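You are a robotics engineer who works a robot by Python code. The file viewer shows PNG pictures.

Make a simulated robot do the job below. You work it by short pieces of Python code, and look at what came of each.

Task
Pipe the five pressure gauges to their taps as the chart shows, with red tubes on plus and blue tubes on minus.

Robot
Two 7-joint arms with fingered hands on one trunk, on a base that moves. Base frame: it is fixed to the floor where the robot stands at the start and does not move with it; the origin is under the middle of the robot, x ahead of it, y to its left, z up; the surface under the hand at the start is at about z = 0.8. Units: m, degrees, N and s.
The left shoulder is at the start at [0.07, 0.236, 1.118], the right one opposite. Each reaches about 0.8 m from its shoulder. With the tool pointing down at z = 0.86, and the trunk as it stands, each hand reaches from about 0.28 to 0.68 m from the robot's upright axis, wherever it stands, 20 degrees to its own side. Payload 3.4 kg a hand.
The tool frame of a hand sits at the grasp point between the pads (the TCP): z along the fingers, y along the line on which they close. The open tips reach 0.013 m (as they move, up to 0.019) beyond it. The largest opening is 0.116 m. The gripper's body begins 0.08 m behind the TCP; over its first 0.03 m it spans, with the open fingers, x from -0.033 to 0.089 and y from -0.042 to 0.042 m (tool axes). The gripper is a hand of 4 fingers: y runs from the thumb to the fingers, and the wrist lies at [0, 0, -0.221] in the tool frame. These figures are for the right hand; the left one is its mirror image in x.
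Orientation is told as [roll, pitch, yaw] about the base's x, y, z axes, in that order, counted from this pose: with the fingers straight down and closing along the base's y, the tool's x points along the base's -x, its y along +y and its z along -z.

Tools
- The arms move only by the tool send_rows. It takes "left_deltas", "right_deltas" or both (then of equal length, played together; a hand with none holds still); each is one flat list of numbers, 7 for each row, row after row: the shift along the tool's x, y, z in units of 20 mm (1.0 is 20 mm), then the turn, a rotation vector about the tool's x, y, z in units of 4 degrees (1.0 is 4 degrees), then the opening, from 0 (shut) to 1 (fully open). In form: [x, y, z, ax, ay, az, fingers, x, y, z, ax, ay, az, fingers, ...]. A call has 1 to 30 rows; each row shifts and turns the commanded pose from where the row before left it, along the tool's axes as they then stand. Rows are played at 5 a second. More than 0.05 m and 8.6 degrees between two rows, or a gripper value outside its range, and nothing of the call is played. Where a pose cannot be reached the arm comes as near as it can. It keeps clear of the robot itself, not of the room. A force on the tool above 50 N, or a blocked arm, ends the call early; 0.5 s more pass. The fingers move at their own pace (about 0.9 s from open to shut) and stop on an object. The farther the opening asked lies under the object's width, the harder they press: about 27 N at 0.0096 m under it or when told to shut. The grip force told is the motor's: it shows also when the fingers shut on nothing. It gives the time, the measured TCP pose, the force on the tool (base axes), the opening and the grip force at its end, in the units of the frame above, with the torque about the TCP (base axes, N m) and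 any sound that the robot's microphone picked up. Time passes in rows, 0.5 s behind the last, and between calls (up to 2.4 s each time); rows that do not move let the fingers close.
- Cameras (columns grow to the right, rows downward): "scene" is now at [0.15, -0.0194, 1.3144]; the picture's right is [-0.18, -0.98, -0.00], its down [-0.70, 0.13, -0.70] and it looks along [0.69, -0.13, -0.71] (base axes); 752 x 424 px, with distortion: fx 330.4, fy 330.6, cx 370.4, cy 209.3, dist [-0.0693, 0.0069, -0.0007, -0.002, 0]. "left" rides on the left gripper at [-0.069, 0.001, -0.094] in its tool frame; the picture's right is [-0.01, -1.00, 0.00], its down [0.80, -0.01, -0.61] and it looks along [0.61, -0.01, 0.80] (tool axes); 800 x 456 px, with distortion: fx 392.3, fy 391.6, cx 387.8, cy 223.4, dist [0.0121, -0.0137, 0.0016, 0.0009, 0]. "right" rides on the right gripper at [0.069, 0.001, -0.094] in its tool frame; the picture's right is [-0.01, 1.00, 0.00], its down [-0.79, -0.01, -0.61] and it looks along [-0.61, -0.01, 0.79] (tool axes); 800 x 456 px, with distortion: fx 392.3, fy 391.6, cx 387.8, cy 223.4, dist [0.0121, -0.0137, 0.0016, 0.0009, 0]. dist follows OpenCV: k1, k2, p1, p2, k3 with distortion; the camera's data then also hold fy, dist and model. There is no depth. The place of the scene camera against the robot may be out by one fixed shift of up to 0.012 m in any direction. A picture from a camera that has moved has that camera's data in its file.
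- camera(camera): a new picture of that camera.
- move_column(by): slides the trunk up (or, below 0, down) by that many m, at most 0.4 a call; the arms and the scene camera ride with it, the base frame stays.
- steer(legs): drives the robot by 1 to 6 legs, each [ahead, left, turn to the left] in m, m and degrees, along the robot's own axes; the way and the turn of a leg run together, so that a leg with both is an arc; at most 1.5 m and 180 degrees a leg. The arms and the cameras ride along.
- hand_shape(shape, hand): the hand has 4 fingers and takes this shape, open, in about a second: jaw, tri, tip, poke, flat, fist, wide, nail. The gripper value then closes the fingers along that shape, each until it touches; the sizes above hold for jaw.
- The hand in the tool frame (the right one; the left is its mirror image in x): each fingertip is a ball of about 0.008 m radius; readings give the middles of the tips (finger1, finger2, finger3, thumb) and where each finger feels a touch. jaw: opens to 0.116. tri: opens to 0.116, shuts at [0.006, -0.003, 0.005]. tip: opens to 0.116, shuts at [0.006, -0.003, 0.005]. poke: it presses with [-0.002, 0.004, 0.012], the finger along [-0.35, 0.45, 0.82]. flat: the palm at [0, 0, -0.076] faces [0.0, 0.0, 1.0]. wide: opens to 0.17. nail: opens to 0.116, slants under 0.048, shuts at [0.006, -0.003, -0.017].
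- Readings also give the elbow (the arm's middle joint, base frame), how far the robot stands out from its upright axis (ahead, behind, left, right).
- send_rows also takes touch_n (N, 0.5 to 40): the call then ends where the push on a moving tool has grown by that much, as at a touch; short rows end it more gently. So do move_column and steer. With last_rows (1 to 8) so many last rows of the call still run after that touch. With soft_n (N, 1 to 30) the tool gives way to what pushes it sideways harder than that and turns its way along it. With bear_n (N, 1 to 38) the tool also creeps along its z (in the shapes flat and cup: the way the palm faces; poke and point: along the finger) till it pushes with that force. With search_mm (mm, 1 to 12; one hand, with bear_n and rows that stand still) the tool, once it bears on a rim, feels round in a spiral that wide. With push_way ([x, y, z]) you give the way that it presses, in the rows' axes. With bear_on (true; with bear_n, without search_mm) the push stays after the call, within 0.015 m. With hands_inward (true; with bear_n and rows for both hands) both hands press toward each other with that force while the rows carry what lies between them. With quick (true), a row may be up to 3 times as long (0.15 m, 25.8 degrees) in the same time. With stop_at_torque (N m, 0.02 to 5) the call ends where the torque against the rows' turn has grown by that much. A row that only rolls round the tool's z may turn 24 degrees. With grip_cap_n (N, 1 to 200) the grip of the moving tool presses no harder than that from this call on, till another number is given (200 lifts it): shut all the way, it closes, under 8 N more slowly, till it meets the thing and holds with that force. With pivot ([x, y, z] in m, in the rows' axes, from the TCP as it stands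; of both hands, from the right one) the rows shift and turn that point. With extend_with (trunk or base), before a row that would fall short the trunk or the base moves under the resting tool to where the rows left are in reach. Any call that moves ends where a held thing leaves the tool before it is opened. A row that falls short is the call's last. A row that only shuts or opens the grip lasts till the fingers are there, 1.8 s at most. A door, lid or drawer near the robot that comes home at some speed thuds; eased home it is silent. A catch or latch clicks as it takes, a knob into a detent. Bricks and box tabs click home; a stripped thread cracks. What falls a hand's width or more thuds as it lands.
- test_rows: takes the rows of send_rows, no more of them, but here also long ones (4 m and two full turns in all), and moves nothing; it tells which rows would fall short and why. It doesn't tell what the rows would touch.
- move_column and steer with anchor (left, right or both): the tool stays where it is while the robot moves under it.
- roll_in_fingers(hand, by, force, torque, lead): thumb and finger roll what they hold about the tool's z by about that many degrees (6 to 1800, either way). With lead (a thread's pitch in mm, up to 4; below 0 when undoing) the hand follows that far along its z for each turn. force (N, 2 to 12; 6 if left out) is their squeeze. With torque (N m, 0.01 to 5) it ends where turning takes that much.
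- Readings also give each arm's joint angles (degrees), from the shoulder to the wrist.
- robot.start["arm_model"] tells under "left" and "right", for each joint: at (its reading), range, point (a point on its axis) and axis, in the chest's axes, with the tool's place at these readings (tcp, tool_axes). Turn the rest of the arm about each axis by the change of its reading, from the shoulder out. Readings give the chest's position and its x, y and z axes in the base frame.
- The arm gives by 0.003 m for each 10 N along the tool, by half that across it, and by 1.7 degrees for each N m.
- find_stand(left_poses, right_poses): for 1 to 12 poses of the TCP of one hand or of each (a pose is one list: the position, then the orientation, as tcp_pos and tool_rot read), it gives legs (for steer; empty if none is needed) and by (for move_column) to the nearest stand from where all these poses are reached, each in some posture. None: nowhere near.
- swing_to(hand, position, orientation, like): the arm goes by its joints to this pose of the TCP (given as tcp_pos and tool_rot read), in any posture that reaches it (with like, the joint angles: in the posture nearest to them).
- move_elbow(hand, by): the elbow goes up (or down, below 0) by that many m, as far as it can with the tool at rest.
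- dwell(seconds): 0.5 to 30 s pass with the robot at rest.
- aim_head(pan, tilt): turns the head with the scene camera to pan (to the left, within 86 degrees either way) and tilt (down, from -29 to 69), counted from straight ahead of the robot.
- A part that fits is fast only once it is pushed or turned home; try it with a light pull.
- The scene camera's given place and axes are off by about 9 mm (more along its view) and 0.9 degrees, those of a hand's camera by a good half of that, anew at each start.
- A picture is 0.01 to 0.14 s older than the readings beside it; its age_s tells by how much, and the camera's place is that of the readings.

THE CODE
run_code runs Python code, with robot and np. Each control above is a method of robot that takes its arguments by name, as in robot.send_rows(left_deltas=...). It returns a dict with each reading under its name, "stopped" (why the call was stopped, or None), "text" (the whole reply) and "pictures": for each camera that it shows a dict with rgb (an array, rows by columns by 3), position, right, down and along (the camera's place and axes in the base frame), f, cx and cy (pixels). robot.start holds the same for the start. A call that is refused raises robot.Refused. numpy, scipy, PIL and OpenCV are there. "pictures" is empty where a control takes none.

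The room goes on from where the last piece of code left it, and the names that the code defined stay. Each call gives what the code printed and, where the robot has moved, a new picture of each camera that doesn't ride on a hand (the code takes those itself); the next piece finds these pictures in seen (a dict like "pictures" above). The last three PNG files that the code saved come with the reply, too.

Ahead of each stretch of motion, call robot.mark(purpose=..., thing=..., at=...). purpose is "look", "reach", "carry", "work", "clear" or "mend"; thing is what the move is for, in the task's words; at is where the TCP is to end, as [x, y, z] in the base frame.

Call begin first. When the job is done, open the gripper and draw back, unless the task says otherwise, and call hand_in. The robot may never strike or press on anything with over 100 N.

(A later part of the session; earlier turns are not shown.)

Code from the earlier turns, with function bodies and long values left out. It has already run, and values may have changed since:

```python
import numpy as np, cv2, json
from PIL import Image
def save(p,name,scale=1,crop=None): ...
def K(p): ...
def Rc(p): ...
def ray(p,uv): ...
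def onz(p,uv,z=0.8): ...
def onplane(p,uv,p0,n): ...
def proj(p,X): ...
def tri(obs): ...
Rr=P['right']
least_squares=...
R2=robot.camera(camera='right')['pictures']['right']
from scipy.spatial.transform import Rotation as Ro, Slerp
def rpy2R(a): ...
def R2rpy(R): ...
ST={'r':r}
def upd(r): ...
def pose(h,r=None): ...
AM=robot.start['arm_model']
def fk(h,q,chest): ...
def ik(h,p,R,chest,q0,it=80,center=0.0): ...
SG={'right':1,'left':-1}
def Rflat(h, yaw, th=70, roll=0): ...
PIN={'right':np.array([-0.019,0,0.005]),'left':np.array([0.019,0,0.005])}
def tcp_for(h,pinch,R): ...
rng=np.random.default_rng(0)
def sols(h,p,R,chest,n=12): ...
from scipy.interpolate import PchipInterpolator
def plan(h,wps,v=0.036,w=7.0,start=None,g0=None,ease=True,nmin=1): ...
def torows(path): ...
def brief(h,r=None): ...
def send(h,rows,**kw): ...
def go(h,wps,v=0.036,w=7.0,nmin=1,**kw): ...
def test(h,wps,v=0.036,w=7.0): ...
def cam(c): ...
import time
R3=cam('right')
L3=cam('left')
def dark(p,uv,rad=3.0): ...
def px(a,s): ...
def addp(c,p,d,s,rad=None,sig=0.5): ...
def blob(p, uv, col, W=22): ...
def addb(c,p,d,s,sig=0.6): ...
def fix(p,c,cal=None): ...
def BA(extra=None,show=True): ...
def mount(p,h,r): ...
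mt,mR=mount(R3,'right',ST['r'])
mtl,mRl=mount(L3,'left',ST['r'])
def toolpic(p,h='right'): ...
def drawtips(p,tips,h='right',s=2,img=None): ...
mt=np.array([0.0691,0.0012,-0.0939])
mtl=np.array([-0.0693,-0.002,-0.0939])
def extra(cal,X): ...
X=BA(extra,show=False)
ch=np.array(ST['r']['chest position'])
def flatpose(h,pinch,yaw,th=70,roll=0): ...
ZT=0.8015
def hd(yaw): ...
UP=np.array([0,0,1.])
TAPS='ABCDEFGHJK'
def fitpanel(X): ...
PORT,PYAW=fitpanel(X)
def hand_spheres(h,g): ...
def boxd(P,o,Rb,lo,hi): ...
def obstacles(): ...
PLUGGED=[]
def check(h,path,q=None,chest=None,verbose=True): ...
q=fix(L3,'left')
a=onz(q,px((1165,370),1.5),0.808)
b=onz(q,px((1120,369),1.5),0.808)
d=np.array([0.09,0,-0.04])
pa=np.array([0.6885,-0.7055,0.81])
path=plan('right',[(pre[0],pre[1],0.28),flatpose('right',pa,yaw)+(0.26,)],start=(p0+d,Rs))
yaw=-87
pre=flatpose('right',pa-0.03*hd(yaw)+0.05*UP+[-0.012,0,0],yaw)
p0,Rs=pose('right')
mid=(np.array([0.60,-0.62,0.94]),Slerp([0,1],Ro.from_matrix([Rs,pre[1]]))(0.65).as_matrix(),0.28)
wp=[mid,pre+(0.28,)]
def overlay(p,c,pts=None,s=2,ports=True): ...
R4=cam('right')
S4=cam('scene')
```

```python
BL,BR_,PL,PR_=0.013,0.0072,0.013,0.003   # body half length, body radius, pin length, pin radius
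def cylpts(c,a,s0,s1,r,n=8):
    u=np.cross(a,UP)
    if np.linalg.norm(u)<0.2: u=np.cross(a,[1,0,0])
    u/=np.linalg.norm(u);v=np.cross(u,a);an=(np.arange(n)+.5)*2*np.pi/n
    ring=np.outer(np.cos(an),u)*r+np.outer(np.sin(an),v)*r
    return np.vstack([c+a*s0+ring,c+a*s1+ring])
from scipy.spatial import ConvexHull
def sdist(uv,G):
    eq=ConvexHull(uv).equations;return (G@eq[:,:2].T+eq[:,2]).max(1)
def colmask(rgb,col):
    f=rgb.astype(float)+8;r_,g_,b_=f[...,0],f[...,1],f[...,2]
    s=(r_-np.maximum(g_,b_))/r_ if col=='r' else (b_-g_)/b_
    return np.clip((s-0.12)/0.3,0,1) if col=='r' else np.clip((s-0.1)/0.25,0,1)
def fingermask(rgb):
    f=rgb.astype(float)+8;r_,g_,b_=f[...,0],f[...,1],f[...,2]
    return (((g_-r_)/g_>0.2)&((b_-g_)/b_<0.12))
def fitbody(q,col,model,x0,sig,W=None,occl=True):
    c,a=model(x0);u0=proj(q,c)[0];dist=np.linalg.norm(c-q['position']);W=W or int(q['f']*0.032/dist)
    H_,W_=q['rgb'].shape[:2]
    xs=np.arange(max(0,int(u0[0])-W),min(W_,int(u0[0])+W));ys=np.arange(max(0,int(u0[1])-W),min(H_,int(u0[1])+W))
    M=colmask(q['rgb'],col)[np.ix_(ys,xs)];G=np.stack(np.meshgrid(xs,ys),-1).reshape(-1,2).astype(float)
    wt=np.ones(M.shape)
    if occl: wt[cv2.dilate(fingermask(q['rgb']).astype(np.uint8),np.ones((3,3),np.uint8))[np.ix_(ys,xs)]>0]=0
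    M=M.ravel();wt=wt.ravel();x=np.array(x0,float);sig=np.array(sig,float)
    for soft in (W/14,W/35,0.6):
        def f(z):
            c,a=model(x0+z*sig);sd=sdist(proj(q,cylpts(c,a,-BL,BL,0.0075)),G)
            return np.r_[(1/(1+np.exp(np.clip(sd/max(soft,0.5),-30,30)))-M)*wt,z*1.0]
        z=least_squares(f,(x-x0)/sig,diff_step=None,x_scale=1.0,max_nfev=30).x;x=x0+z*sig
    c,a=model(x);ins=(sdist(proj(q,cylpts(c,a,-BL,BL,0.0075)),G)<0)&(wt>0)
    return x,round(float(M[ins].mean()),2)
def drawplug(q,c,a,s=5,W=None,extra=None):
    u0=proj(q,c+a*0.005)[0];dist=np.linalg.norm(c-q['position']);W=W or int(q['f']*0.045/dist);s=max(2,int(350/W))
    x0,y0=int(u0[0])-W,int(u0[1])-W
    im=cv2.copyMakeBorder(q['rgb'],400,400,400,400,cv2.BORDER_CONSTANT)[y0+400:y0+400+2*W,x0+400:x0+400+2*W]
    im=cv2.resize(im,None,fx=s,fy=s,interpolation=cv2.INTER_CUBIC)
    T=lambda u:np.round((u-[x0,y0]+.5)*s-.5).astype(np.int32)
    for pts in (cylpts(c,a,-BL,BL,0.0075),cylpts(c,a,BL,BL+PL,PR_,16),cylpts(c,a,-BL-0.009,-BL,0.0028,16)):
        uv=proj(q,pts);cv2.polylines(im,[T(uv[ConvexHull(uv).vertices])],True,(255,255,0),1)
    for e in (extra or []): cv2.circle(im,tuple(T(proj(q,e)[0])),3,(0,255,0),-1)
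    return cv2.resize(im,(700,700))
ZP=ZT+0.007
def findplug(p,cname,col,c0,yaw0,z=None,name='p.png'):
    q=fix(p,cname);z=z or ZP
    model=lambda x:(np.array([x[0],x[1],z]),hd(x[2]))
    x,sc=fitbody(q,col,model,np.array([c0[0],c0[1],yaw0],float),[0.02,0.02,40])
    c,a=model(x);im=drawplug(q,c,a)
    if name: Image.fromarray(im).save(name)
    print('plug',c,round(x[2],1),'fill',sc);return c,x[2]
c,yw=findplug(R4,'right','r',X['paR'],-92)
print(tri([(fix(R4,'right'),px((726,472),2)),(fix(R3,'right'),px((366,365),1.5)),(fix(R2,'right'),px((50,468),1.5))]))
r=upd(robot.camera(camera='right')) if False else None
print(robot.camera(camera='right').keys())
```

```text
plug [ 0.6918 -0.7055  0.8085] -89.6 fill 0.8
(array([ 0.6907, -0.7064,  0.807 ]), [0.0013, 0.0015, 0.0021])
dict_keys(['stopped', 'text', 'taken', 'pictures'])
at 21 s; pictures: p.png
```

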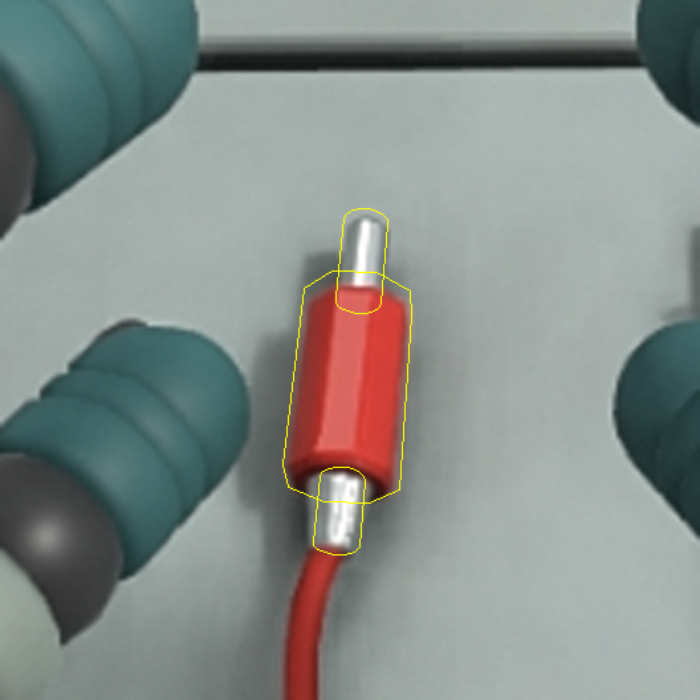

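```python
DIM=dict(BL=0.012,R=0.007)
def fitbody(q,col,model,x0,sig,W=None,occl=True,freedim=False):
    x0=np.array(x0,float);sig=np.array(sig,float);n=len(x0)
    if freedim: x0=np.r_[x0,DIM['BL'],DIM['R']];sig=np.r_[sig,0.003,0.002]
    dims=lambda x:(x[n],x[n+1]) if freedim else (DIM['BL'],DIM['R'])
    c,a=model(x0[:n]);u0=proj(q,c)[0];dist=np.linalg.norm(c-q['position']);W=W or int(q['f']*0.032/dist)
    H_,W_=q['rgb'].shape[:2]
    xs=np.arange(max(0,int(u0[0])-W),min(W_,int(u0[0])+W));ys=np.arange(max(0,int(u0[1])-W),min(H_,int(u0[1])+W))
    M=colmask(q['rgb'],col)[np.ix_(ys,xs)];G=np.stack(np.meshgrid(xs,ys),-1).reshape(-1,2).astype(float)
    wt=np.ones(M.shape)
    if occl: wt[cv2.dilate(fingermask(q['rgb']).astype(np.uint8),np.ones((3,3),np.uint8))[np.ix_(ys,xs)]>0]=0
    M=M.ravel();wt=wt.ravel();x=x0.copy()
    sg=lambda d,s:1/(1+np.exp(np.clip(d/s,-30,30)))
    def render(x,soft):
        c,a=model(x[:n]);bl,rr=dims(x);m=sg(sdist(proj(q,cylpts(c,a,-bl,bl,rr)),G),soft)
        v=(c-q['position'])@a
        if v>bl: m=m*(1-sg(sdist(proj(q,np.vstack([cylpts(c,a,-bl,-bl,0.0042,12),cylpts(c,a,-bl-0.009,-bl-0.009,0.0026,12)])),G),soft))
        elif v<-bl: m=m*(1-sg(sdist(proj(q,cylpts(c,a,bl,bl+PL,PR_,12)),G),soft))
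        return m
    for soft in (W/14,W/35,0.6):
        f=lambda z:np.r_[(render(x0+z*sig,max(soft,0.5))-M)*wt,z*1.0]
        z=least_squares(f,(x-x0)/sig,x_scale=1.0,max_nfev=30).x;x=x0+z*sig
    ins=(render(x,0.5)>0.5)&(wt>0)
    return x,round(float(M[ins].mean()),2)
q=fix(R4,'right')
x,sc=fitbody(q,'r',lambda x:(np.array([x[0],x[1],0.8075]),hd(x[2])),[0.6918,-0.7055,-90],[.02,.02,40],freedim=True);print(x,sc)
q2=fix(Rr,'right')
x2,sc=fitbody(q2,'b',lambda x:(np.array([x[0],x[1],0.8075]),hd(x[2])),[0.4468,-0.3038,-90],[.02,.02,40],freedim=True);print(x2,sc)
DIM['BL']=BL=x[3];DIM['R']=x[4];PR_=0.0026;PL=0.0135
def drawplug(q,c,a,W=None,extra=None):
    u0=proj(q,c+a*0.005)[0];dist=np.linalg.norm(c-q['position']);W=W or int(q['f']*0.045/dist);s=max(2,int(350/W))
    x0,y0=int(u0[0])-W,int(u0[1])-W
    im=cv2.copyMakeBorder(q['rgb'],400,400,400,400,cv2.BORDER_CONSTANT)[y0+400:y0+400+2*W,x0+400:x0+400+2*W]
    im=cv2.resize(im,None,fx=s,fy=s,interpolation=cv2.INTER_CUBIC)
    T=lambda u:np.round((u-[x0,y0]+.5)*s-.5).astype(np.int32)
    for pts in (cylpts(c,a,-BL,BL,DIM['R']),cylpts(c,a,BL,BL+PL,PR_,16),cylpts(c,a,-BL-0.009,-BL,0.0028,16)):
        uv=proj(q,pts);cv2.polylines(im,[T(uv[ConvexHull(uv).vertices])],True,(255,255,0),1)
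    for e in (extra or []): cv2.circle(im,tuple(T(proj(q,e)[0])),3,(0,255,0),-1)
    return cv2.resize(im,(700,700))
ZP=0.808
c,yw=findplug(R4,'right','r',X['paR'],-92)
```

```text
[  0.692   -0.7048 -90.6699   0.0127   0.0069] 0.98
[  0.4469  -0.304  -90.0348   0.0129   0.0069] 0.98
plug [ 0.6919 -0.7045  0.808 ] -90.6 fill 0.97
at 21 s; pictures: p.png
```

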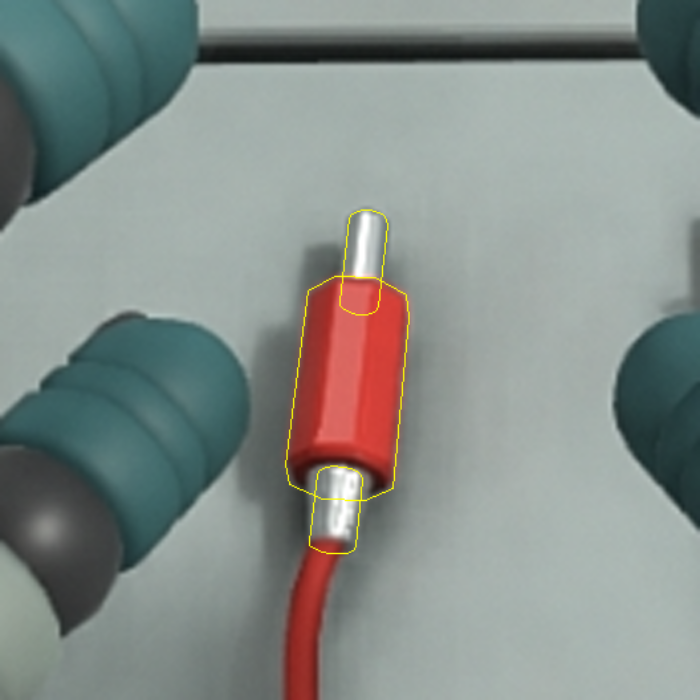

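```python
def pinchpos(h='right',r=None):
    t,R=pose(h,r);return t+R@PIN[h]
yaw=-85
g=c-0.004*hd(yw)+np.array([-0.002,0,0]);g[2]=0.8095
robot.mark(purpose="reach",thing="red tube for tap K, right plug",at=list(flatpose('right',g,yaw)[0]))
go('right',[flatpose('right',g+[-0.005,0.004,0.022],yaw)+(0.26,),flatpose('right',g+[0,0,0.004],yaw)+(0.25,)],v=0.02)
print(pinchpos(),g)
go('right',[flatpose('right',g+[0,0,-0.004],yaw)+(0.25,)],v=0.002,touch_n=3)
print(pinchpos(),g);print(ST['r']['text'])
R5=cam('right');save(R5,'r.png',2)
c2,yw2=findplug(R5,'right','r',c,yw)
```

```text
right t 22.2 p [0.6871, -0.7037, 0.8325] rot [0.9, 69.8, 95.7] F [-0.2, -0.1, -0.2] w 0.0288 gf 0.1 q [80.3, 27.7, -128.9, 53.8, -133.0, 89.1, 42.0] stop None []
[ 0.6868 -0.7018  0.8129] [ 0.6899 -0.7005  0.8095]
right t 24.1 p [0.6897, -0.7024, 0.826] rot [-0.3, 70.2, 95.2] F [-1.2, -0.9, 0.9] w 0.0295 gf 0.0 q [79.2, 26.7, -128.9, 52.0, -133.3, 88.1, 42.3] stop stopped in row 6 (right hand): the force on the tool changed by as much as was asked; the commanded pose now lies on the row's line, as far along as the tool got ['right_touch: [-, [-0.024, 0.0243, 0.0113], -, -]', "stopped in row 6 (right hand): the force on the tool changed by as much as was asked; the commanded pose now lies on the row's line, as far along as the tool got"]
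[ 0.6896 -0.7007  0.8064] [ 0.6899 -0.7005  0.8095]
time_s: 24.1
left_tcp_pos: [0.7377, -0.0759, 1.3086]
left_tool_rot: [0.0, -44.9, -0.4]
left_contact_force: [-0.7, 0.1, -0.2]
left_wrist_torque: [-0.03, -0.02, -0.03]
left_grip_width: 0.116
left_finger_force: 0.0
left_shape: jaw
left_fingertips: [[-0.0188, 0.0654, 0.0045], [0.0186, 0.0663, 0.0048], [0.0189, -0.0665, 0.0045], [-0.0197, -0.066, 0.0049]]
left_joint angles: [143.9, 22.8, -115.4, 69.5, -74.0, 72.8, -47.5]
left_elbow: [0.3583, 0.1057, 1.361]
right_tcp_pos: [0.6897, -0.7024, 0.826]
right_tool_rot: [-0.3, 70.2, 95.2]
right_contact_force: [-1.2, -0.9, 0.9]
right_wrist_torque: [0.0, 0.04, -0.03]
right_grip_width: 0.0295
right_finger_force: 0.0
right_shape: tip
right_fingertips: [[0.0194, 0.0232, 0.0045], [-0.0192, 0.0231, 0.0039], [-0.0191, -0.0225, 0.0029], [0.0188, -0.0227, 0.0059]]
right_touch: [-, [-0.024, 0.0243, 0.0113], -, -]
right_joint angles: [79.2, 26.7, -128.9, 52.0, -133.3, 88.1, 42.3]
right_elbow: [0.4342, -0.5528, 1.0911]
right joints allow a turn about the tool's z of: [140.0, -210.0]
trunk travel left (down, up): [-0.662, 0.278]
robot x, y, heading: [0.1233, -0.2141, -0.4]
stands out: [0.648, 0.263, 0.394, 0.514]
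chest position: [0.1218, -0.2124, 1.1566]
chest axes: [[1.0, -0.0055, -0.0031], [0.0055, 1.0, 0.0005], [0.0031, -0.0005, 1.0]]
head pan, tilt: [-20.0, 47.0]
stopped in row 6 (right hand): the force on the tool changed by as much as was asked; the commanded pose now lies on the row's line, as far along as the tool got
plug [ 0.6915 -0.7031  0.808 ] -90.5 fill 0.89
at 24 s; pictures: scene, r.png, p.png
```

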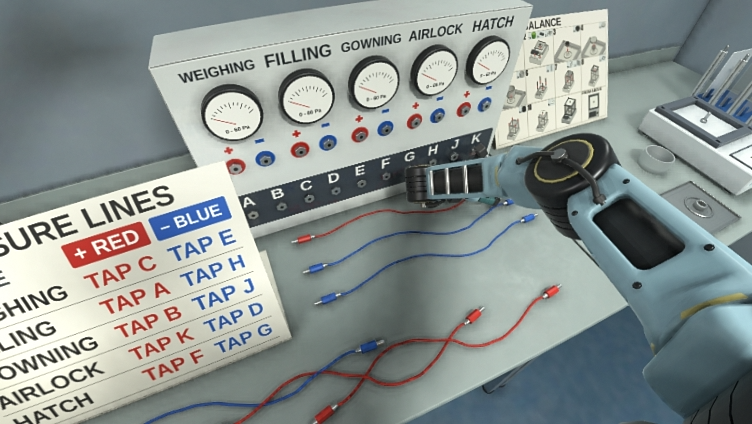

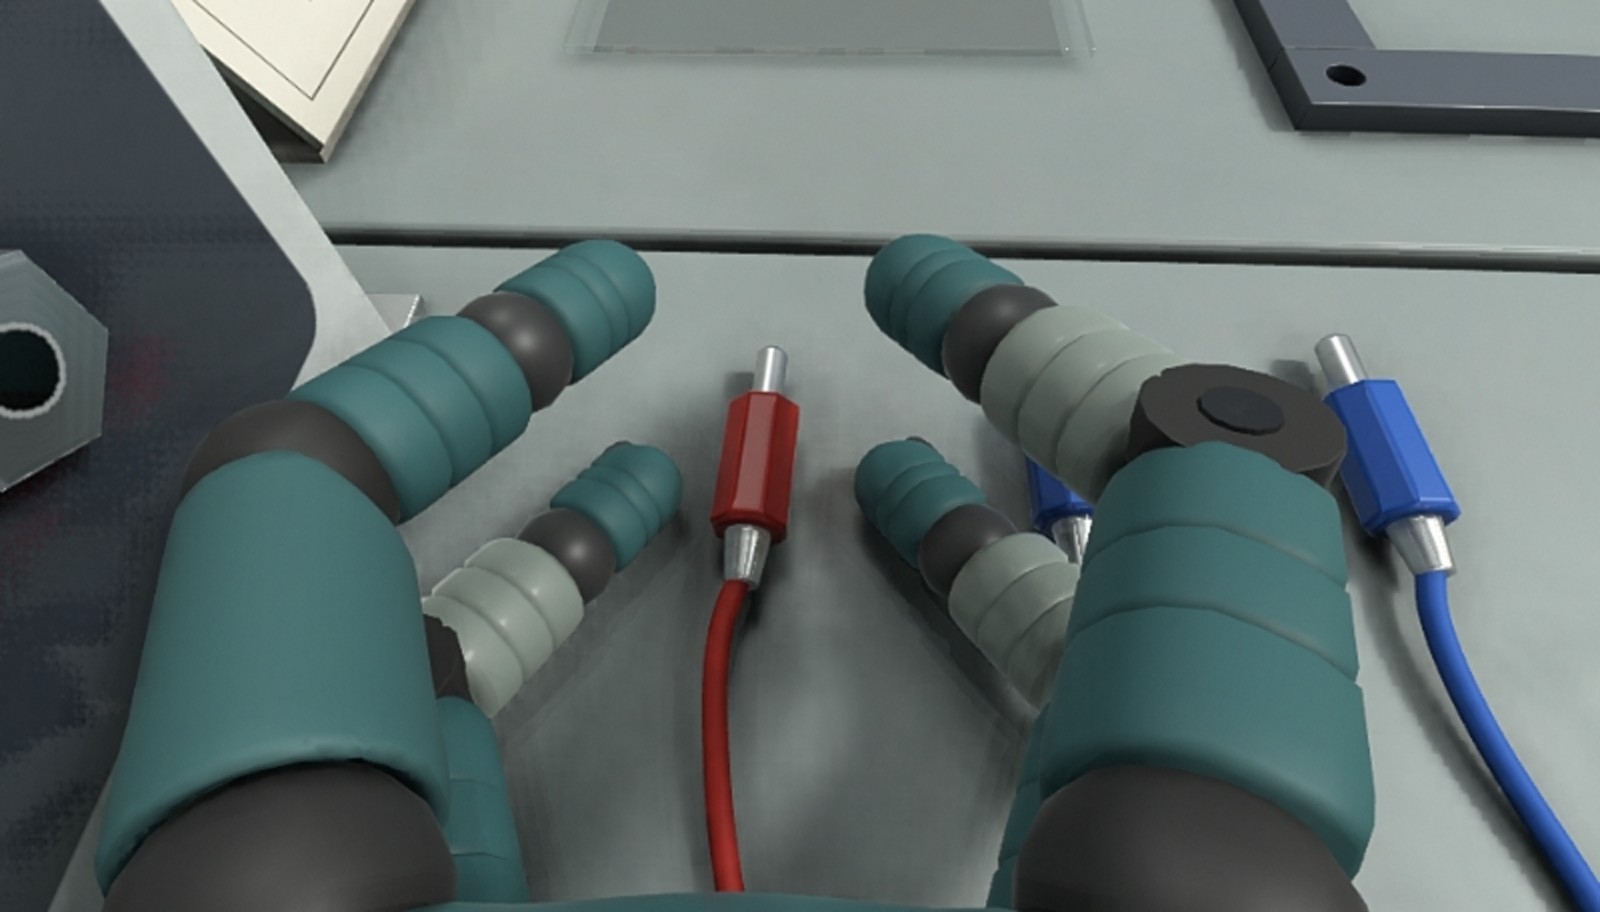

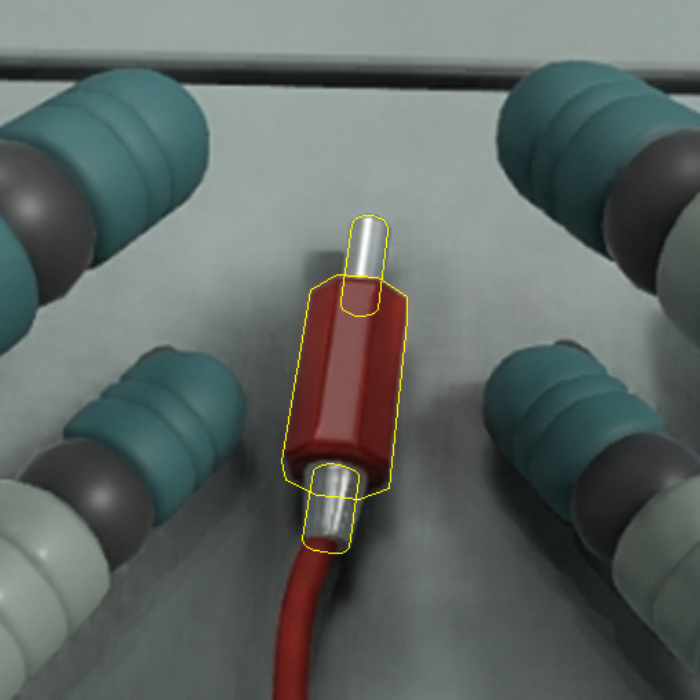

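```python
ZT=0.7995;ZP=0.8065
def posenow(h):
    p=cam(h);t,R=(mt,mR) if h=='right' else (mtl,mRl)
    Rt=Rc(p)@R.T;return p['position']-Rt@t,Rt
print('R4 pose',R4['position']-Rc(R4)@mR.T@mt,R2rpy(Rc(R4)@mR.T),pre[0]);print(posenow('right')[0],pose('right')[0])
CMD={'right':None,'left':None}
def cur(h): return CMD[h] if CMD[h] is not None else posenow(h)
def go(h,wps,v=0.036,w=7.0,nmin=1,hold=0,**kw):
    path=plan(h,wps,v,w,start=cur(h),nmin=nmin);rows=torows(path)
    if hold: rows=np.vstack([rows]+[[0,0,0,0,0,0,rows[-1,6]]]*hold)
    r=send(h,rows,**kw)
    CMD[h]=None if (r['stopped'] or 'bear_n' in kw or 'soft_n' in kw or 'fell short' in r['text']) else (path[-1][0],path[-1][1])
    return r
def test(h,wps,v=0.036,w=7.0):
    path=plan(h,wps,v,w,start=cur(h))
    q=check(h,path)
    if len(path)>31: idx=np.round(np.linspace(0,len(path)-1,31)).astype(int); path=[path[i] for i in idx]
    t=robot.test_rows(**{h+'_deltas':[float(x) for x in torows(path).ravel()]})
    txt=[l for l in t['text'].split('\n') if 'fingertips at' not in l];print(len(path)-1,txt); return txt[0].startswith('every row is in reach')
t,R=cur('right')
robot.mark(purpose="reach",thing="red tube for tap K, right plug",at=list(t))
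go('right',[(t+[0.0012,0,0.0008],R,0.05)],nmin=2,hold=3)
print(ST['r']['right_fingertips'],[l for l in ST['r']['text'].split('\n') if 'touch' in l])
R6=cam('right');save(R6,'r.png',2)
c2,yw2=findplug(R6,'right','r',c,yw);print(pinchpos())
```

```text
R4 pose [ 0.6779 -0.6747  0.8787] [-0.8502 70.1304 92.1424] [ 0.675  -0.6773  0.8796]
[ 0.6894 -0.7017  0.8267] [ 0.6897 -0.7024  0.826 ]
right t 30.2 p [0.6905, -0.7034, 0.8276] rot [-0.4, 70.0, 94.9] F [0.4, -0.4, 0.0] w 0.0142 gf 24.1 q [79.2, 26.6, -128.9, 51.7, -133.3, 88.0, 42.2] stop None ['right_touch: [-, [-0.0176, 0.0068, 0.0028], [-0.0194, -0.0057, 0.0016], -]']
[[0.0182, 0.0023, 0.0001], [-0.0194, 0.0128, 0.0027], [-0.0195, -0.0118, 0.0019], [0.0188, -0.0071, 0.001]] ['right_touch: [-, [-0.0176, 0.0068, 0.0028], [-0.0194, -0.0057, 0.0016], -]']
plug [ 0.6918 -0.7048  0.8065] -87.1 fill 0.96
[ 0.6904 -0.7016  0.808 ]
at 31 s; pictures: scene, r.png, p.png
```

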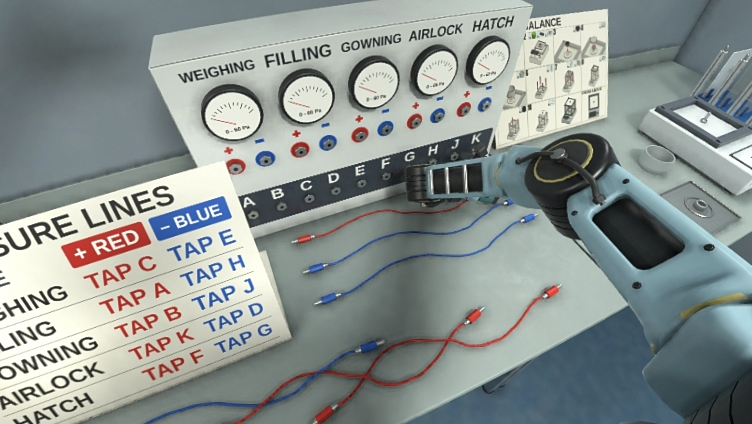

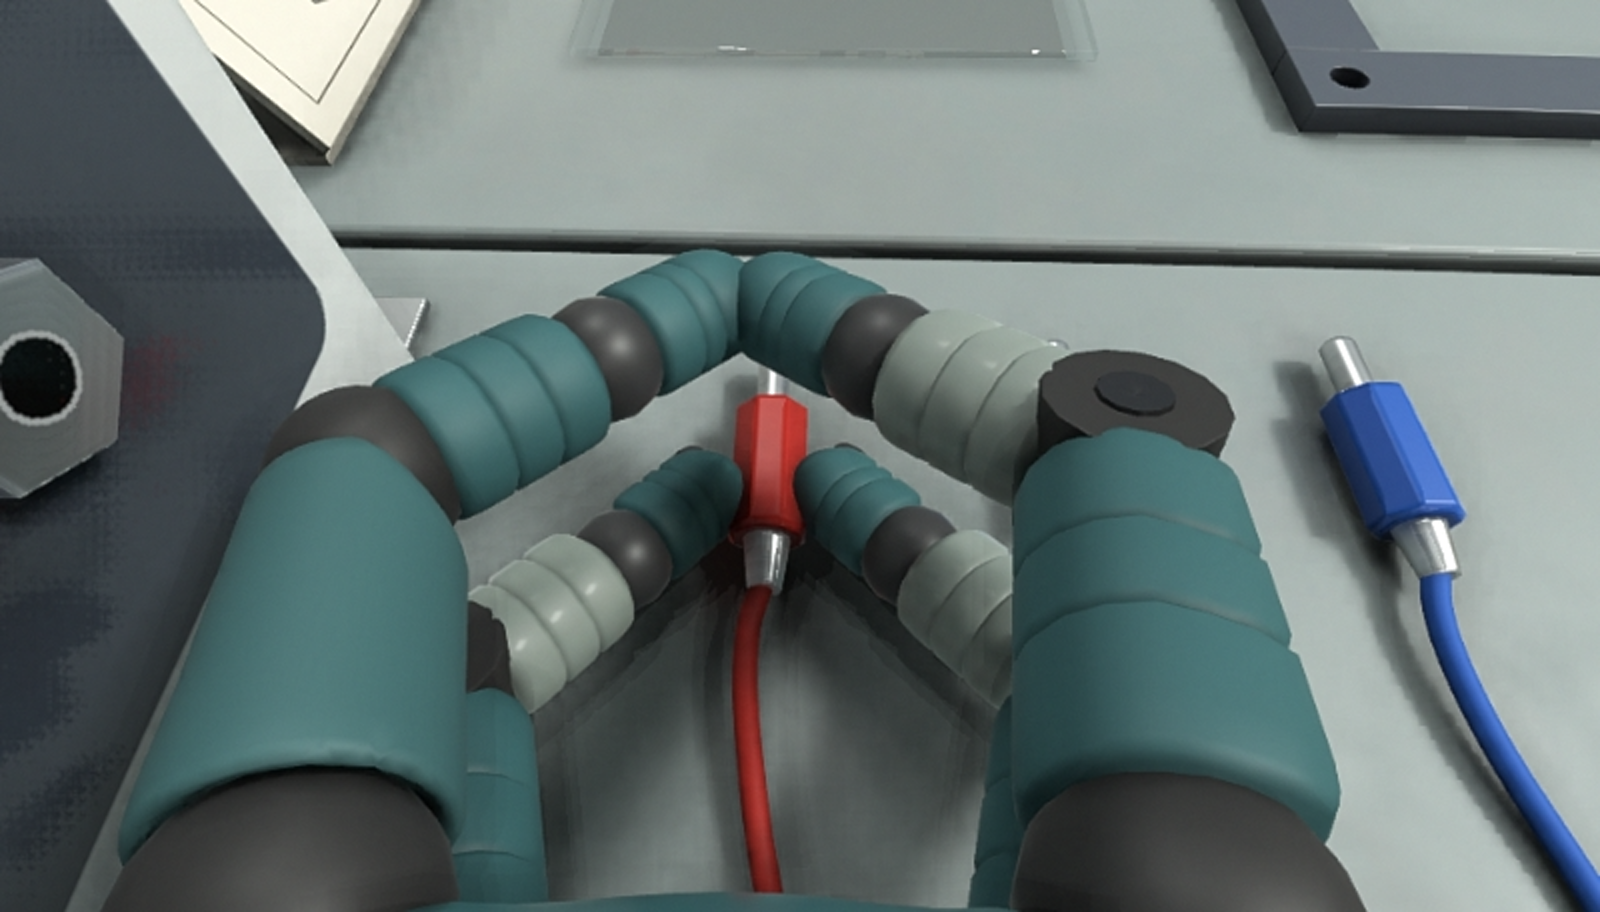

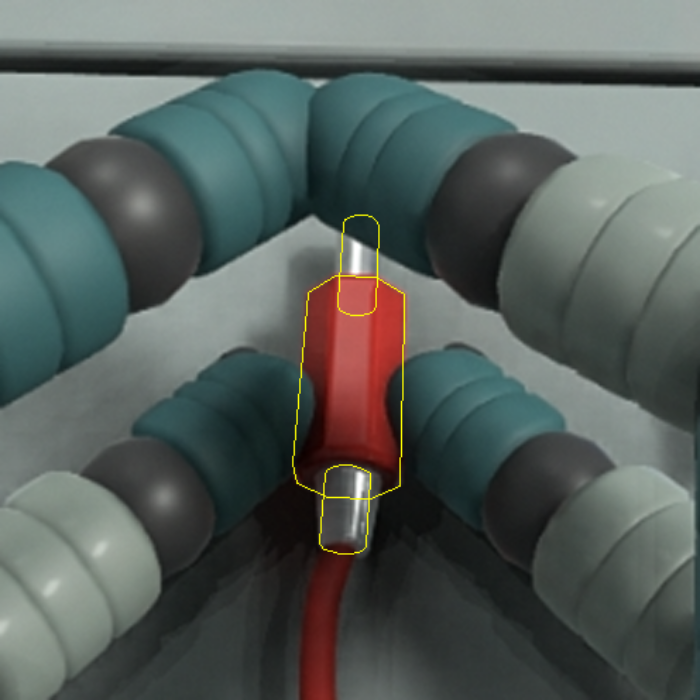

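```python
def inhand(p,col,c0=None,a0=None,h='right',name='p.png',pitchsig=3.,pivot=None):
    # plug pose in the tool frame: offsets along/lateral, yaw, pitch about the pinch
    q=fix(toolpic(p,h),h);Rf=Rflat(h,0,70);A0=Rf.T@[1,0,0];L0=Rf.T@[0,1,0];U0=Rf.T@UP
    pv=PIN[h]+[0,0,-0.0025]
    def model(x):
        yw_,pt=np.radians(x[2:4]);a=(A0*np.cos(yw_)+L0*np.sin(yw_))*np.cos(pt)+U0*np.sin(pt)
        return pv+L0*x[1]+U0*x[4]+a*x[0],a
    x,sc=fitbody(q,col,model,[0.005,0,0,0,-0.0008] if c0 is None else c0,[0.004,0.003,8,pitchsig,0.0002])
    c,a=model(x)
    if name: Image.fromarray(drawplug(q,c,a)).save(name)
    print('in hand: along,lat,yaw,pitch,up',x,'fill',sc);return c,a,x
ct,at,xh=inhand(R6,'r')
t,R=posenow('right');print(R.T@(c2-t),ct)
def portpose(port,ct,at,gap,roll=0,h='right',off=(0,0)):
    # tool pose that puts the pin tip `gap` in front of the nut's face
    n=hd(PYAW);R=Rflat(h,PYAW,70,roll);a=R@at;ax=np.cross(a,n);s=np.linalg.norm(ax)
    if s>1e-9: R=Ro.from_rotvec(ax/s*np.arcsin(s)).as_matrix()@R
    tip=PORT[port]-n*gap+hd(PYAW+90)*off[0]+UP*off[1]
    return tip-R@(ct+at*(BL+PL)),R
w1=flatpose('right',[0.675,-0.705,0.85],-84);w2=flatpose('right',[0.51,-0.72,0.92],-55);w3=flatpose('right',[0.6,-0.69,0.9],-15)
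wp=[w1,w2,w3,portpose('K',ct,at,0.03)]
test('right',wp)
```

```text
in hand: along,lat,yaw,pitch,up [ 0.0053 -0.0001 -1.9806  0.6935 -0.0009] fill 0.95
[-0.0199  0.0003  0.0101] [-0.0179  0.0002  0.0078]
clear {'panel': (0.013, 0, 10), 'table': (0.0, 0, 14)} ikerr 0.1953 q [ 145.  108. -147.  105. -164.    6.  -32.]
16 ['right hand would fall short: row 6, 7, 8, 9, 10, 11, 12, 13, 14, 15, 16 (row 6: joint 3, 5 at its end (1 is at the shoulder); short by 0.032 m and 6.0 degrees; another posture of the arm reaches the last pose; with extend_with the robot looks for a place from which the rows are in reach)']
at 34 s; pictures: scene, p.png
```

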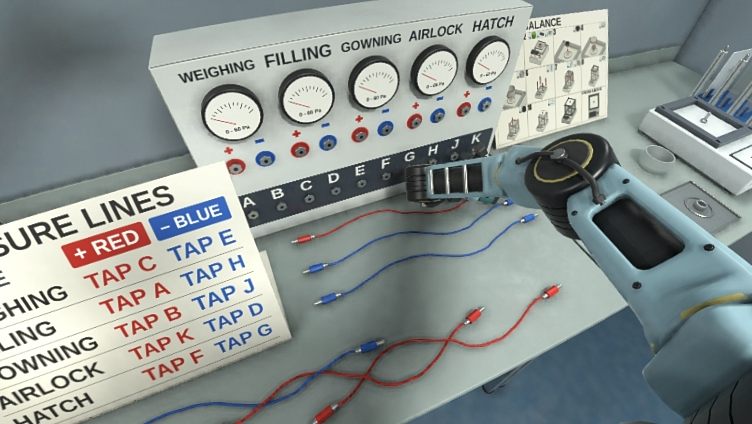

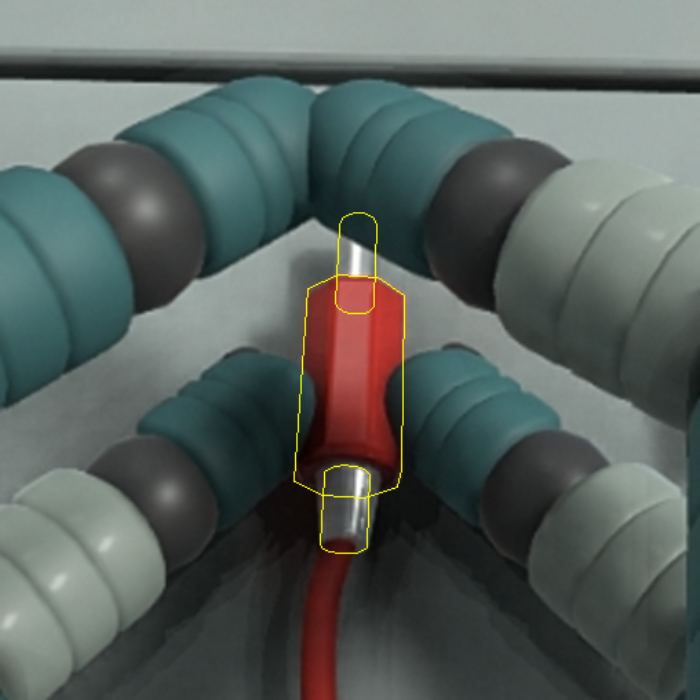

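```python
def simq(h,path,q=None,chest=None):
    q=np.array(ST['r'][h+'_joint angles']) if q is None else np.array(q,float);chest=np.array(ST['r']['chest position']) if chest is None else chest
    Q=[];E=[]
    for a,b in zip(path[:-1],path[1:]):
        for s in (0.5,1):
            p=a[0]+(b[0]-a[0])*s;R=a[1]@Ro.from_rotvec(s*Ro.from_matrix(a[1].T@b[1]).as_rotvec()).as_matrix()
            q,e,pts=ik(h,p,R,chest,q,it=12)
        Q.append(q);E.append(e)
    return np.array(Q),np.array(E)
rg=np.array(AM['right']['range'])
def margin(Q,h='right'):
    rg=np.array(AM[h]['range']);return np.minimum(Q-rg[:,0],rg[:,1]-Q).min()
fin=portpose('K',ct,at,0.03);res=[]
st=cur('right')
for x2,y2,z2 in [(0.55,-0.74,0.92),(0.55,-0.8,0.92),(0.6,-0.78,0.93)]:
  for yw2_,th2 in [(-70,70),(-70,50),(-50,50),(-50,35),(-30,40)]:
    for yw3,th3 in [(-15,45),(0,55),(10,50)]:
        wp=[w1,flatpose('right',[x2,y2,z2],yw2_,th2),flatpose('right',[0.62,-0.72,0.9],yw3,th3),fin]
        Q,E=simq('right',plan('right',wp,start=st))
        res.append((round(E.max(),4),round(margin(Q)),round(np.abs(np.diff(Q,axis=0)).max()),(x2,y2,z2,yw2_,th2,yw3,th3),Q[-1].round(0)))
for r_ in sorted(res,key=lambda a:(a[0]>0.002,-a[1]))[:12]: print(r_)
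```

```text
(np.float64(0.1878), 0, 23, (0.55, -0.74, 0.92, -70, 70, -15, 45), array([ 144.,  108., -147.,  105., -164.,    6.,  -32.]))
(np.float64(0.1879), 0, 50, (0.55, -0.74, 0.92, -70, 70, 0, 55), array([ 144.,  108., -147.,  105., -164.,    6.,  -32.]))
(np.float64(0.06), 0, 29, (0.55, -0.74, 0.92, -70, 70, 10, 50), array([  62.,   86.,  -94.,   98.,  -59.,  -14., -124.]))
(np.float64(0.1878), 0, 24, (0.55, -0.74, 0.92, -70, 50, -15, 45), array([ 144.,  108., -147.,  105., -164.,    6.,  -32.]))
(np.float64(0.1879), 0, 37, (0.55, -0.74, 0.92, -70, 50, 0, 55), array([ 144.,  108., -147.,  105., -164.,    6.,  -32.]))
(np.float64(0.188), 0, 61, (0.55, -0.74, 0.92, -70, 50, 10, 50), array([ 144.,  108., -147.,  105., -164.,    6.,  -32.]))
(np.float64(0.21), 0, 44, (0.55, -0.74, 0.92, -50, 50, -15, 45), array([  84.,   87., -116.,  105., -164.,   18.,   39.]))
(np.float64(0.1878), 0, 38, (0.55, -0.74, 0.92, -50, 50, 0, 55), array([ 144.,  108., -147.,  105., -164.,    6.,  -32.]))
(np.float64(0.1878), 0, 62, (0.55, -0.74, 0.92, -50, 50, 10, 50), array([ 144.,  108., -147.,  105., -164.,    6.,  -32.]))
(np.float64(0.2104), 0, 47, (0.55, -0.74, 0.92, -50, 35, -15, 45), array([  85.,   87., -118.,  105., -164.,   18.,   39.]))
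(np.float64(0.1878), 0, 41, (0.55, -0.74, 0.92, -50, 35, 0, 55), array([ 144.,  108., -147.,  105., -164.,    6.,  -32.]))
(np.float64(0.1878), 0, 61, (0.55, -0.74, 0.92, -50, 35, 10, 50), array([ 144.,  108., -147.,  105., -164.,    6.,  -32.]))
at 34 s; pictures: none, as the robot has not moved
```

```python
ch=np.array(ST['r']['chest position']);d=np.array([-0.05,0,0])
w1=flatpose('right',[0.668,-0.71,0.88],-84)
Q,E=simq('right',plan('right',[w1],start=cur('right')));q0=Q[-1];print(q0.round(0),E.max())
tg=flatpose('right',[0.55,-0.76,0.93],-5)
def swingpath(h,q0,q1,chest,g): 
    return [fk(h,q0+(q1-q0)*s,chest)[:2]+(g,) for s in np.linspace(0,1,21)]
for seed in ([54,55,-76,57,-107,-5,-81],[70,60,-100,90,-60,-25,-100],[70,60,-100,90,-40,-25,-110],[40,55,-50,90,-100,15,-90],[30,55,-30,90,-130,15,-90]):
    q1,e,pts=ik('right',tg[0],tg[1],ch+d,seed);print(q1.round(0),round(e,4),pts[3])
    sp=swingpath('right',q0,q1,ch+d,0.1);print('   ',[list(s[0].round(2)) for s in sp[::4]].__repr__().replace('np.float64',''))
    Q,E=simq('right',plan('right',[fin,portpose('K',ct,at,-0.0135)],start=tg),q1,ch+d);print('   then',Q[len(Q)//2].round(0),Q[-1].round(0),E.max().round(4),margin(Q).round(0))
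```

```text
[  93.   39. -131.   74. -135.   96.   42.] 0.00013313763530403924
[ -6. 120. -48. 109. -68. -36. -89.] 0.0 [ 0.1705 -0.6957  1.2713]
    [[(0.62), (-0.71), (0.9)], [(0.52), (-0.67), (0.71)], [(0.47), (-0.64), (0.66)], [(0.47), (-0.68), (0.7)], [(0.5), (-0.75), (0.82)], [(0.55), (-0.76), (0.95)]]
   then [  11.   79.  -35.   94.  -23.   -8. -167.] [  51.   68.  -72.   75.  -16.   -2. -172.] 0.0002 0.0
[  81.  110. -108.  109.  -54.   -7. -130.] 0.0001 [ 0.0719 -0.7141  1.1589]
    [[(0.62), (-0.71), (0.9)], [(0.57), (-0.7), (0.79)], [(0.54), (-0.66), (0.75)], [(0.55), (-0.64), (0.78)], [(0.57), (-0.67), (0.86)], [(0.55), (-0.76), (0.95)]]
   then [  76.   83. -108.   94.  -52.  -14. -128.] [  72.   68. -100.   75.  -67.   -8. -111.] 0.0002 35.0
[  86.  110. -111.  109.  -47.   -6. -139.] 0.0001 [ 0.0687 -0.7132  1.1519]
    [[(0.62), (-0.71), (0.9)], [(0.56), (-0.71), (0.8)], [(0.54), (-0.66), (0.76)], [(0.55), (-0.63), (0.79)], [(0.57), (-0.67), (0.87)], [(0.55), (-0.76), (0.95)]]
   then [  85.   82. -118.   94.  -54.  -15. -125.] [  79.   68. -111.   75.  -70.  -10. -104.] 0.0002 29.0
[ 102.  113. -122.  109. -164.    4.  -26.] 0.0002 [ 0.0585 -0.7084  1.1252]
    [[(0.62), (-0.71), (0.9)], [(0.62), (-0.76), (0.87)], [(0.62), (-0.79), (0.86)], [(0.6), (-0.79), (0.87)], [(0.58), (-0.78), (0.9)], [(0.55), (-0.76), (0.95)]]
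   then [ 149.  108. -147.  104. -164.    8.  -31.] [ 161.  107. -147.  100. -164.    6.  -30.] 0.3589 0.0
[ -64.   62.   50.  109. -120.    9.  -76.] 0.0001 [ 0.0503 -0.6996  1.0929]
    [[(0.62), (-0.71), (0.9)], [(0.57), (-0.55), (0.71)], [(0.54), (-0.48), (0.67)], [(0.55), (-0.54), (0.69)], [(0.55), (-0.68), (0.79)], [(0.55), (-0.76), (0.95)]]
   then [  -5.   66.   -7.   94. -135.   11.  -69.] [  34.   63.  -46.   75. -113.    7.  -87.] 0.0002 10.0
at 34 s; pictures: none, as the robot has not moved
```

```python
def skew(a): return np.array([[0,-a[2],a[1]],[a[2],0,-a[0]],[-a[1],a[0],0]])
_A={h:[np.array(a)/np.linalg.norm(a) for a in AM[h]['axis']] for h in AM}
def bfk(h,Q):
    m=AM[h];N=len(Q);R=np.tile(np.eye(3),(N,1,1));t=np.zeros((N,3));pts=np.zeros((N,7,3));axs=np.zeros((N,7,3))
    for i in range(7):
        a=_A[h][i];p=np.array(m['point'][i]);pts[:,i]=R@p+t;axs[:,i]=R@a
        th=np.radians(Q[:,i]-m['at'][i])[:,None,None];Kx=skew(a)
        Ri=np.eye(3)+np.sin(th)*Kx+(1-np.cos(th))*(Kx@Kx)
        t=np.einsum('nij,nj->ni',R,p-Ri@p)+t;R=R@Ri
    return R@np.array(m['tcp'])+t,R@np.array(m['tool_axes']).T,pts,axs
def bsim(h,q0,Pp,Rr_,chest,Rch=np.eye(3),its=3):
    # Pp: N,T,3  Rr_: N,T,3,3
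    N,T=Pp.shape[:2];rg=np.array(AM[h]['range']);Q=np.tile(np.array(q0,float),(N,1)) if np.ndim(q0)==1 else np.array(q0,float)
    chest=np.array(chest,float).reshape(-1,1,3)
    Pp=(Pp-chest)@Rch;Rr_=Rch.T@Rr_
    oq=np.zeros((N,T,7));oe=np.zeros((N,T));oel=np.zeros((N,T,3))
    for k in range(T):
        for it in range(its+1):
            x,R,pts,axs=bfk(h,Q);D=Rr_[:,k]@R.transpose(0,2,1)
            e=np.concatenate([Pp[:,k]-x,0.2*Ro.from_matrix(D).as_rotvec()],1)
            if it==its: break
            J=np.concatenate([np.cross(axs,x[:,None]-pts),0.2*axs],2).transpose(0,2,1)
            dq=np.degrees(np.einsum('nij,ni->nj',J,np.linalg.solve(J@J.transpose(0,2,1)+1e-4*np.eye(6),e[...,None])[...,0]))
            dq*=np.minimum(1,15/np.abs(dq).max(1).clip(1e-9))[:,None];Q=np.clip(Q+dq,rg[:,0],rg[:,1])
        oq[:,k]=Q;oe[:,k]=np.linalg.norm(e,axis=1);oel[:,k]=pts[:,3]
    return oq,oe,oel@Rch.T+chest
def dense(st,wps,T=40):
    pts=[st]+list(wps);s=[0]
    for a,b in zip(pts[:-1],pts[1:]): s.append(s[-1]+max(np.linalg.norm(b[0]-a[0])/0.036,np.degrees(np.arccos(np.clip((np.trace(a[1].T@b[1])-1)/2,-1,1)))/7,1e-3))
    ts=np.clip(np.linspace(0,s[-1],T+1)[1:],0,s[-1])
    return PchipInterpolator(s,np.array([a[0] for a in pts]))(ts),Slerp(s,Ro.from_matrix([a[1] for a in pts]))(ts).as_matrix(),s[-1]
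def chestnow():
    r=ST['r'];yw=r['robot x, y, heading'][2];return np.array(r['chest position']),Ro.from_euler('z',yw,degrees=True).as_matrix()
def evalc(h,cands,st=None,q0=None,chest=None,T=40,top=6,wlen=0.5,show=True,fin=None):
    st=st or cur(h);q0=np.array(ST['r'][h+'_joint angles']) if q0 is None else q0;c0,Rch=chestnow();chest=c0 if chest is None else chest
    D=[dense(st,w,T) for w,_ in cands];Q,E,EL=bsim(h,q0,np.array([d[0] for d in D]),np.array([d[1] for d in D]),chest,Rch)
    rg=np.array(AM[h]['range']);Mg=np.minimum(Q-rg[:,0],rg[:,1]-Q).min(2);L=np.array([d[2] for d in D])
    sp=np.abs(np.diff(Q,axis=1)).max((1,2))*T/L
    sc=np.minimum(Mg[:,3:].min(1),15)+0.3*np.minimum(Mg[:,-1],35)-3000*np.maximum(E[:,1:].max(1)-0.001,0)-0.4*np.maximum(sp-12,0)-wlen*L-300*np.maximum(0.93-EL[:,:,2].min(1),0)
    if fin: sc=sc+fin(Q[:,-1],EL[:,-1])
    o=np.argsort(-sc)
    if show:
        for i in o[:top]: print(i,round(sc[i],1),'marg',Mg[i,3:].min().round(0),'err',E[i,1:].max().round(4),'spd',sp[i].round(0),'len',L[i].round(0),np.round(cands[i][1],2),'qf',Q[i,-1].round(0),EL[i,-1].round(2))
    return o,Q,EL
t0=time.time()
ch=np.array(ST['r']['chest position']);d=np.array([-0.05,0,0])
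w1=flatpose('right',[0.668,-0.71,0.87],-84);Q,E=simq('right',plan('right',[w1],start=cur('right')));q0=Q[-1]
cands=[]
for i in range(1500):
    a=rng.uniform([0.52,-0.78,0.88,-70,35,-30],[0.62,-0.66,0.98,-10,70,30]);b=rng.uniform([0.55,-0.74,0.87,-20,35,-30],[0.66,-0.6,0.98,25,75,30])
    cands.append(([flatpose('right',a[:3],*a[3:]),flatpose('right',b[:3],*b[3:]),portpose('K',ct,at,0.03),portpose('K',ct,at,-0.0135)],np.r_[a,b]))
o,Q,EL=evalc('right',cands,st=(w1[0]+d,w1[1]),q0=q0,chest=ch+d);print(time.time()-t0)
```

```text
635 9.5 marg 15.0 err 0.0005 spd 25.0 len 22.0 [  0.62  -0.69   0.95 -29.42  37.01  28.17   0.64  -0.7    0.9    5.33  41.44  19.03] qf [  60.   68.  -84.   75.  -54.   -4. -130.] [ 0.25 -0.69  1.1 ]
1343 7.7 marg 16.0 err 0.0006 spd 27.0 len 23.0 [  0.62  -0.75   0.98 -49.29  35.62 -26.15   0.64  -0.74   0.91  14.35  40.97  10.32] qf [  58.   68.  -81.   75.  -48.   -3. -138.] [ 0.25 -0.69  1.09]
677 7.4 marg 18.0 err 0.0002 spd 21.0 len 23.0 [  0.61  -0.72   0.96 -65.53  45.67 -25.82   0.62  -0.68   0.9    0.62  42.81  22.92] qf [  87.   65. -122.   75.  -71.  -13.  -99.] [ 0.27 -0.69  1.14]
1000 2.8 marg 7.0 err 0.0005 spd 20.0 len 23.0 [  0.54  -0.72   0.92 -18.62  41.94  22.44   0.66  -0.64   0.91  19.96  39.45   8.74] qf [  69.   68.  -96.   75.  -65.   -6. -115.] [ 0.26 -0.69  1.11]
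527 2.4 marg 9.0 err 0.0004 spd 24.0 len 24.0 [  0.58  -0.75   0.91 -16.61  44.22  29.7    0.65  -0.7    0.91  15.8   38.52   4.46] qf [  76.   67. -106.   75.  -69.   -9. -107.] [ 0.26 -0.69  1.12]
945 1.9 marg 7.0 err 0.0004 spd 17.0 len 20.0 [  0.57  -0.76   0.96 -34.68  38.62   6.11   0.62  -0.7    0.93   9.55  44.87   9.61] qf [  89.   65. -124.   75.  -71.  -14.  -98.] [ 0.27 -0.69  1.14]
8.61220121383667
at 34 s; pictures: none, as the robot has not moved
```

```python
def cem(h,mk,lo,hi,st,q0,chest,n=400,it=4,wlen=0.5,extra=None,fin=None,show=3):
    lo=np.array(lo,float);hi=np.array(hi,float);Xs=rng.uniform(lo,hi,(n,len(lo)))
    for k in range(it):
        cands=[(mk(x),x) for x in Xs]
        o,Q,EL=evalc(h,cands,st=st,q0=q0,chest=chest,wlen=wlen,show=(k==it-1),top=show,fin=fin)
        el=Xs[o[:max(8,n//15)]]
        if k<it-1: Xs=np.vstack([el,np.clip(el[rng.integers(0,len(el),n-len(el))]+rng.normal(0,1,(n-len(el),len(lo)))*(hi-lo)*0.15*0.6**k,lo,hi)])
    return el[0],Q[o[0]]
w1=flatpose('right',[0.665,-0.708,0.835],-84);Q,E=simq('right',plan('right',[w1],start=cur('right')));q0=Q[-1]
mk=lambda x:[flatpose('right',x[:3],*x[3:6]),flatpose('right',x[6:9],*x[9:12]),portpose('K',ct,at,0.03),portpose('K',ct,at,-0.0135)]
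out={}
for d in ([0,0,0.075],[-0.05,0,0.03],[-0.05,0,0.1],[-0.05,0.06,0.075]):
    d=np.array(d);print(d)
    out[tuple(d)]=cem('right',mk,[0.52,-0.78,0.88,-70,35,-15,0.55,-0.74,0.87,-20,35,-15],[0.57,-0.72,0.98,-10,70,15,0.66,-0.6,0.98,25,75,15],(w1[0]+d,w1[1]),q0,ch+d,show=2)
```

```text
[0.    0.    0.075]
352 6.7 marg 13.0 err 0.0 spd 22.0 len 24.0 [  0.53  -0.74   0.96 -70.    37.1   -9.84   0.57  -0.7    0.97  15.58  72.4    9.86] qf [  70.   67. -114.   76.  -76.  -23.  -98.] [ 0.3  -0.69  1.18]
153 5.8 marg 14.0 err 0.0001 spd 29.0 len 24.0 [  0.56  -0.75   0.93 -70.    36.37  -6.18   0.61  -0.73   0.94  22.67  75.    12.51] qf [  61.   69. -102.   76.  -79.  -19. -100.] [ 0.29 -0.69  1.17]
[-0.05  0.    0.03]
80 12.4 marg 15.0 err 0.0005 spd 18.0 len 21.0 [  0.57  -0.72   0.88 -60.74  35.     6.35   0.6   -0.74   0.91   0.43  35.38  12.36] qf [  74.   64. -110.   70.  -79.  -13.  -95.] [ 0.27 -0.68  1.14]
228 12.4 marg 16.0 err 0.0004 spd 17.0 len 22.0 [  0.56  -0.72   0.93 -70.    42.06 -13.3    0.66  -0.73   0.97  13.25  38.45  -0.33] qf [  76.   64. -112.   70.  -79.  -14.  -94.] [ 0.27 -0.68  1.14]
[-0.05  0.    0.1 ]
335 11.5 marg 16.0 err 0.0008 spd 18.0 len 23.0 [  0.55  -0.74   0.93 -65.26  36.55 -15.     0.66  -0.62   0.98   5.18  35.    15.  ] qf [  66.   53. -112.   55.  -90.  -22.  -79.] [ 0.3  -0.65  1.17]
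204 11.0 marg 15.0 err 0.001 spd 20.0 len 22.0 [  0.54  -0.75   0.95 -70.    35.72  -5.67   0.62  -0.66   0.98   3.41  35.66  13.73] qf [  65.   53. -111.   55.  -91.  -22.  -79.] [ 0.3  -0.65  1.17]
[-0.05   0.06   0.075]
217 7.2 marg 11.0 err 0.0001 spd 18.0 len 23.0 [  0.52  -0.77   0.93 -68.62  42.08  -8.43   0.57  -0.64   0.95  19.23  70.85   9.97] qf [  65.   55. -108.   45. -121.  -23.  -49.] [ 0.3  -0.6   1.15]
98 6.8 marg 13.0 err 0.0014 spd 27.0 len 20.0 [  0.54  -0.76   0.9  -70.    35.08   1.08   0.63  -0.71   0.88 -18.57  35.     4.08] qf [  64.   55. -107.   45. -122.  -23.  -49.] [ 0.29 -0.6   1.15]
at 34 s; pictures: none, as the robot has not moved
```

```python
robot.mark(purpose="carry",thing="red tube to tap K",at=list(portpose('K',ct,at,0.03)[0]))
t,R=cur('right')
go('right',[(t+[-0.003,0,0.012],R),w1],v=0.02)
upd(robot.move_column(by=0.05));upd(robot.steer(legs=[[-0.05,0,0]]));CMD['right']=None;brief('right')
R7=cam('right');ct,at,xh=inhand(R7,'r',xh)
xb,Qb=cem('right',mk,[0.52,-0.78,0.90,-70,35,-10,0.56,-0.74,0.89,-20,35,-10],[0.57,-0.72,0.98,-10,70,10,0.64,-0.62,0.96,15,70,10],None,None,None,show=2)
print(Qb[::4].round(0))
test('right',mk(xb)[:3])
```

```text
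right t 35.6 p [0.6662, -0.7105, 0.8533] rot [0.5, 69.7, 96.1] F [0.8, 0.7, 0.1] w 0.0143 gf 24.3 q [86.4, 35.5, -130.3, 68.6, -135.1, 93.0, 45.2] stop None ['right_touch: [-, [-0.0186, 0.0066, 0.0023], [-0.0192, -0.0052, 0.0026], -]']
right t 40.0 p [0.6135, -0.7104, 0.9045] rot [0.1, 69.7, 95.9] F [0.6, 0.4, -0.1] w 0.0142 gf 24.1 q [86.6, 35.8, -130.2, 69.1, -135.3, 93.1, 45.2] stop None ['right_touch: [-, [-0.0181, 0.0063, 0.0027], [-0.0191, -0.0068, 0.0016], -]']
in hand: along,lat,yaw,pitch,up [ 0.0055 -0.     -2.1196  0.9145 -0.001 ] fill 0.94
33 11.6 marg 15.0 err 0.0008 spd 18.0 len 23.0 [  0.55  -0.72   0.93 -57.32  35.    -9.81   0.62  -0.68   0.96  12.79  36.33   6.67] qf [  73.   61. -111.   67.  -83.  -16.  -90.] [ 0.28 -0.68  1.15]
142 11.6 marg 15.0 err 0.0007 spd 17.0 len 22.0 [  0.56  -0.72   0.92 -55.71  35.    -3.76   0.62  -0.7    0.96  10.27  35.38   5.95] qf [  75.   61. -115.   67.  -82.  -17.  -89.] [ 0.28 -0.68  1.15]
[[  89.   40. -131.   75. -135.   92.   43.]
 [ 101.   56. -132.   93. -135.   86.   30.]
 [ 109.   68. -131.   99. -128.   79.   10.]
 [ 114.   76. -130.  102. -124.   73.   -9.]
 [ 116.   83. -129.  105. -123.   63.  -26.]
 [ 117.   85. -128.  103. -114.   53.  -45.]
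 [ 116.   83. -128.   96.  -96.   44.  -71.]
 [ 111.   78. -125.   84.  -67.   42. -106.]
 [ 103.   80. -129.   88.  -70.   15. -105.]
 [  75.   73. -112.   82.  -75.  -13. -102.]]
clear {} ikerr 0.0002 q [  85.   68. -129.   79.  -72.  -22.  -98.]
23 ['every row is in reach']
at 51 s; pictures: scene, p.png
```

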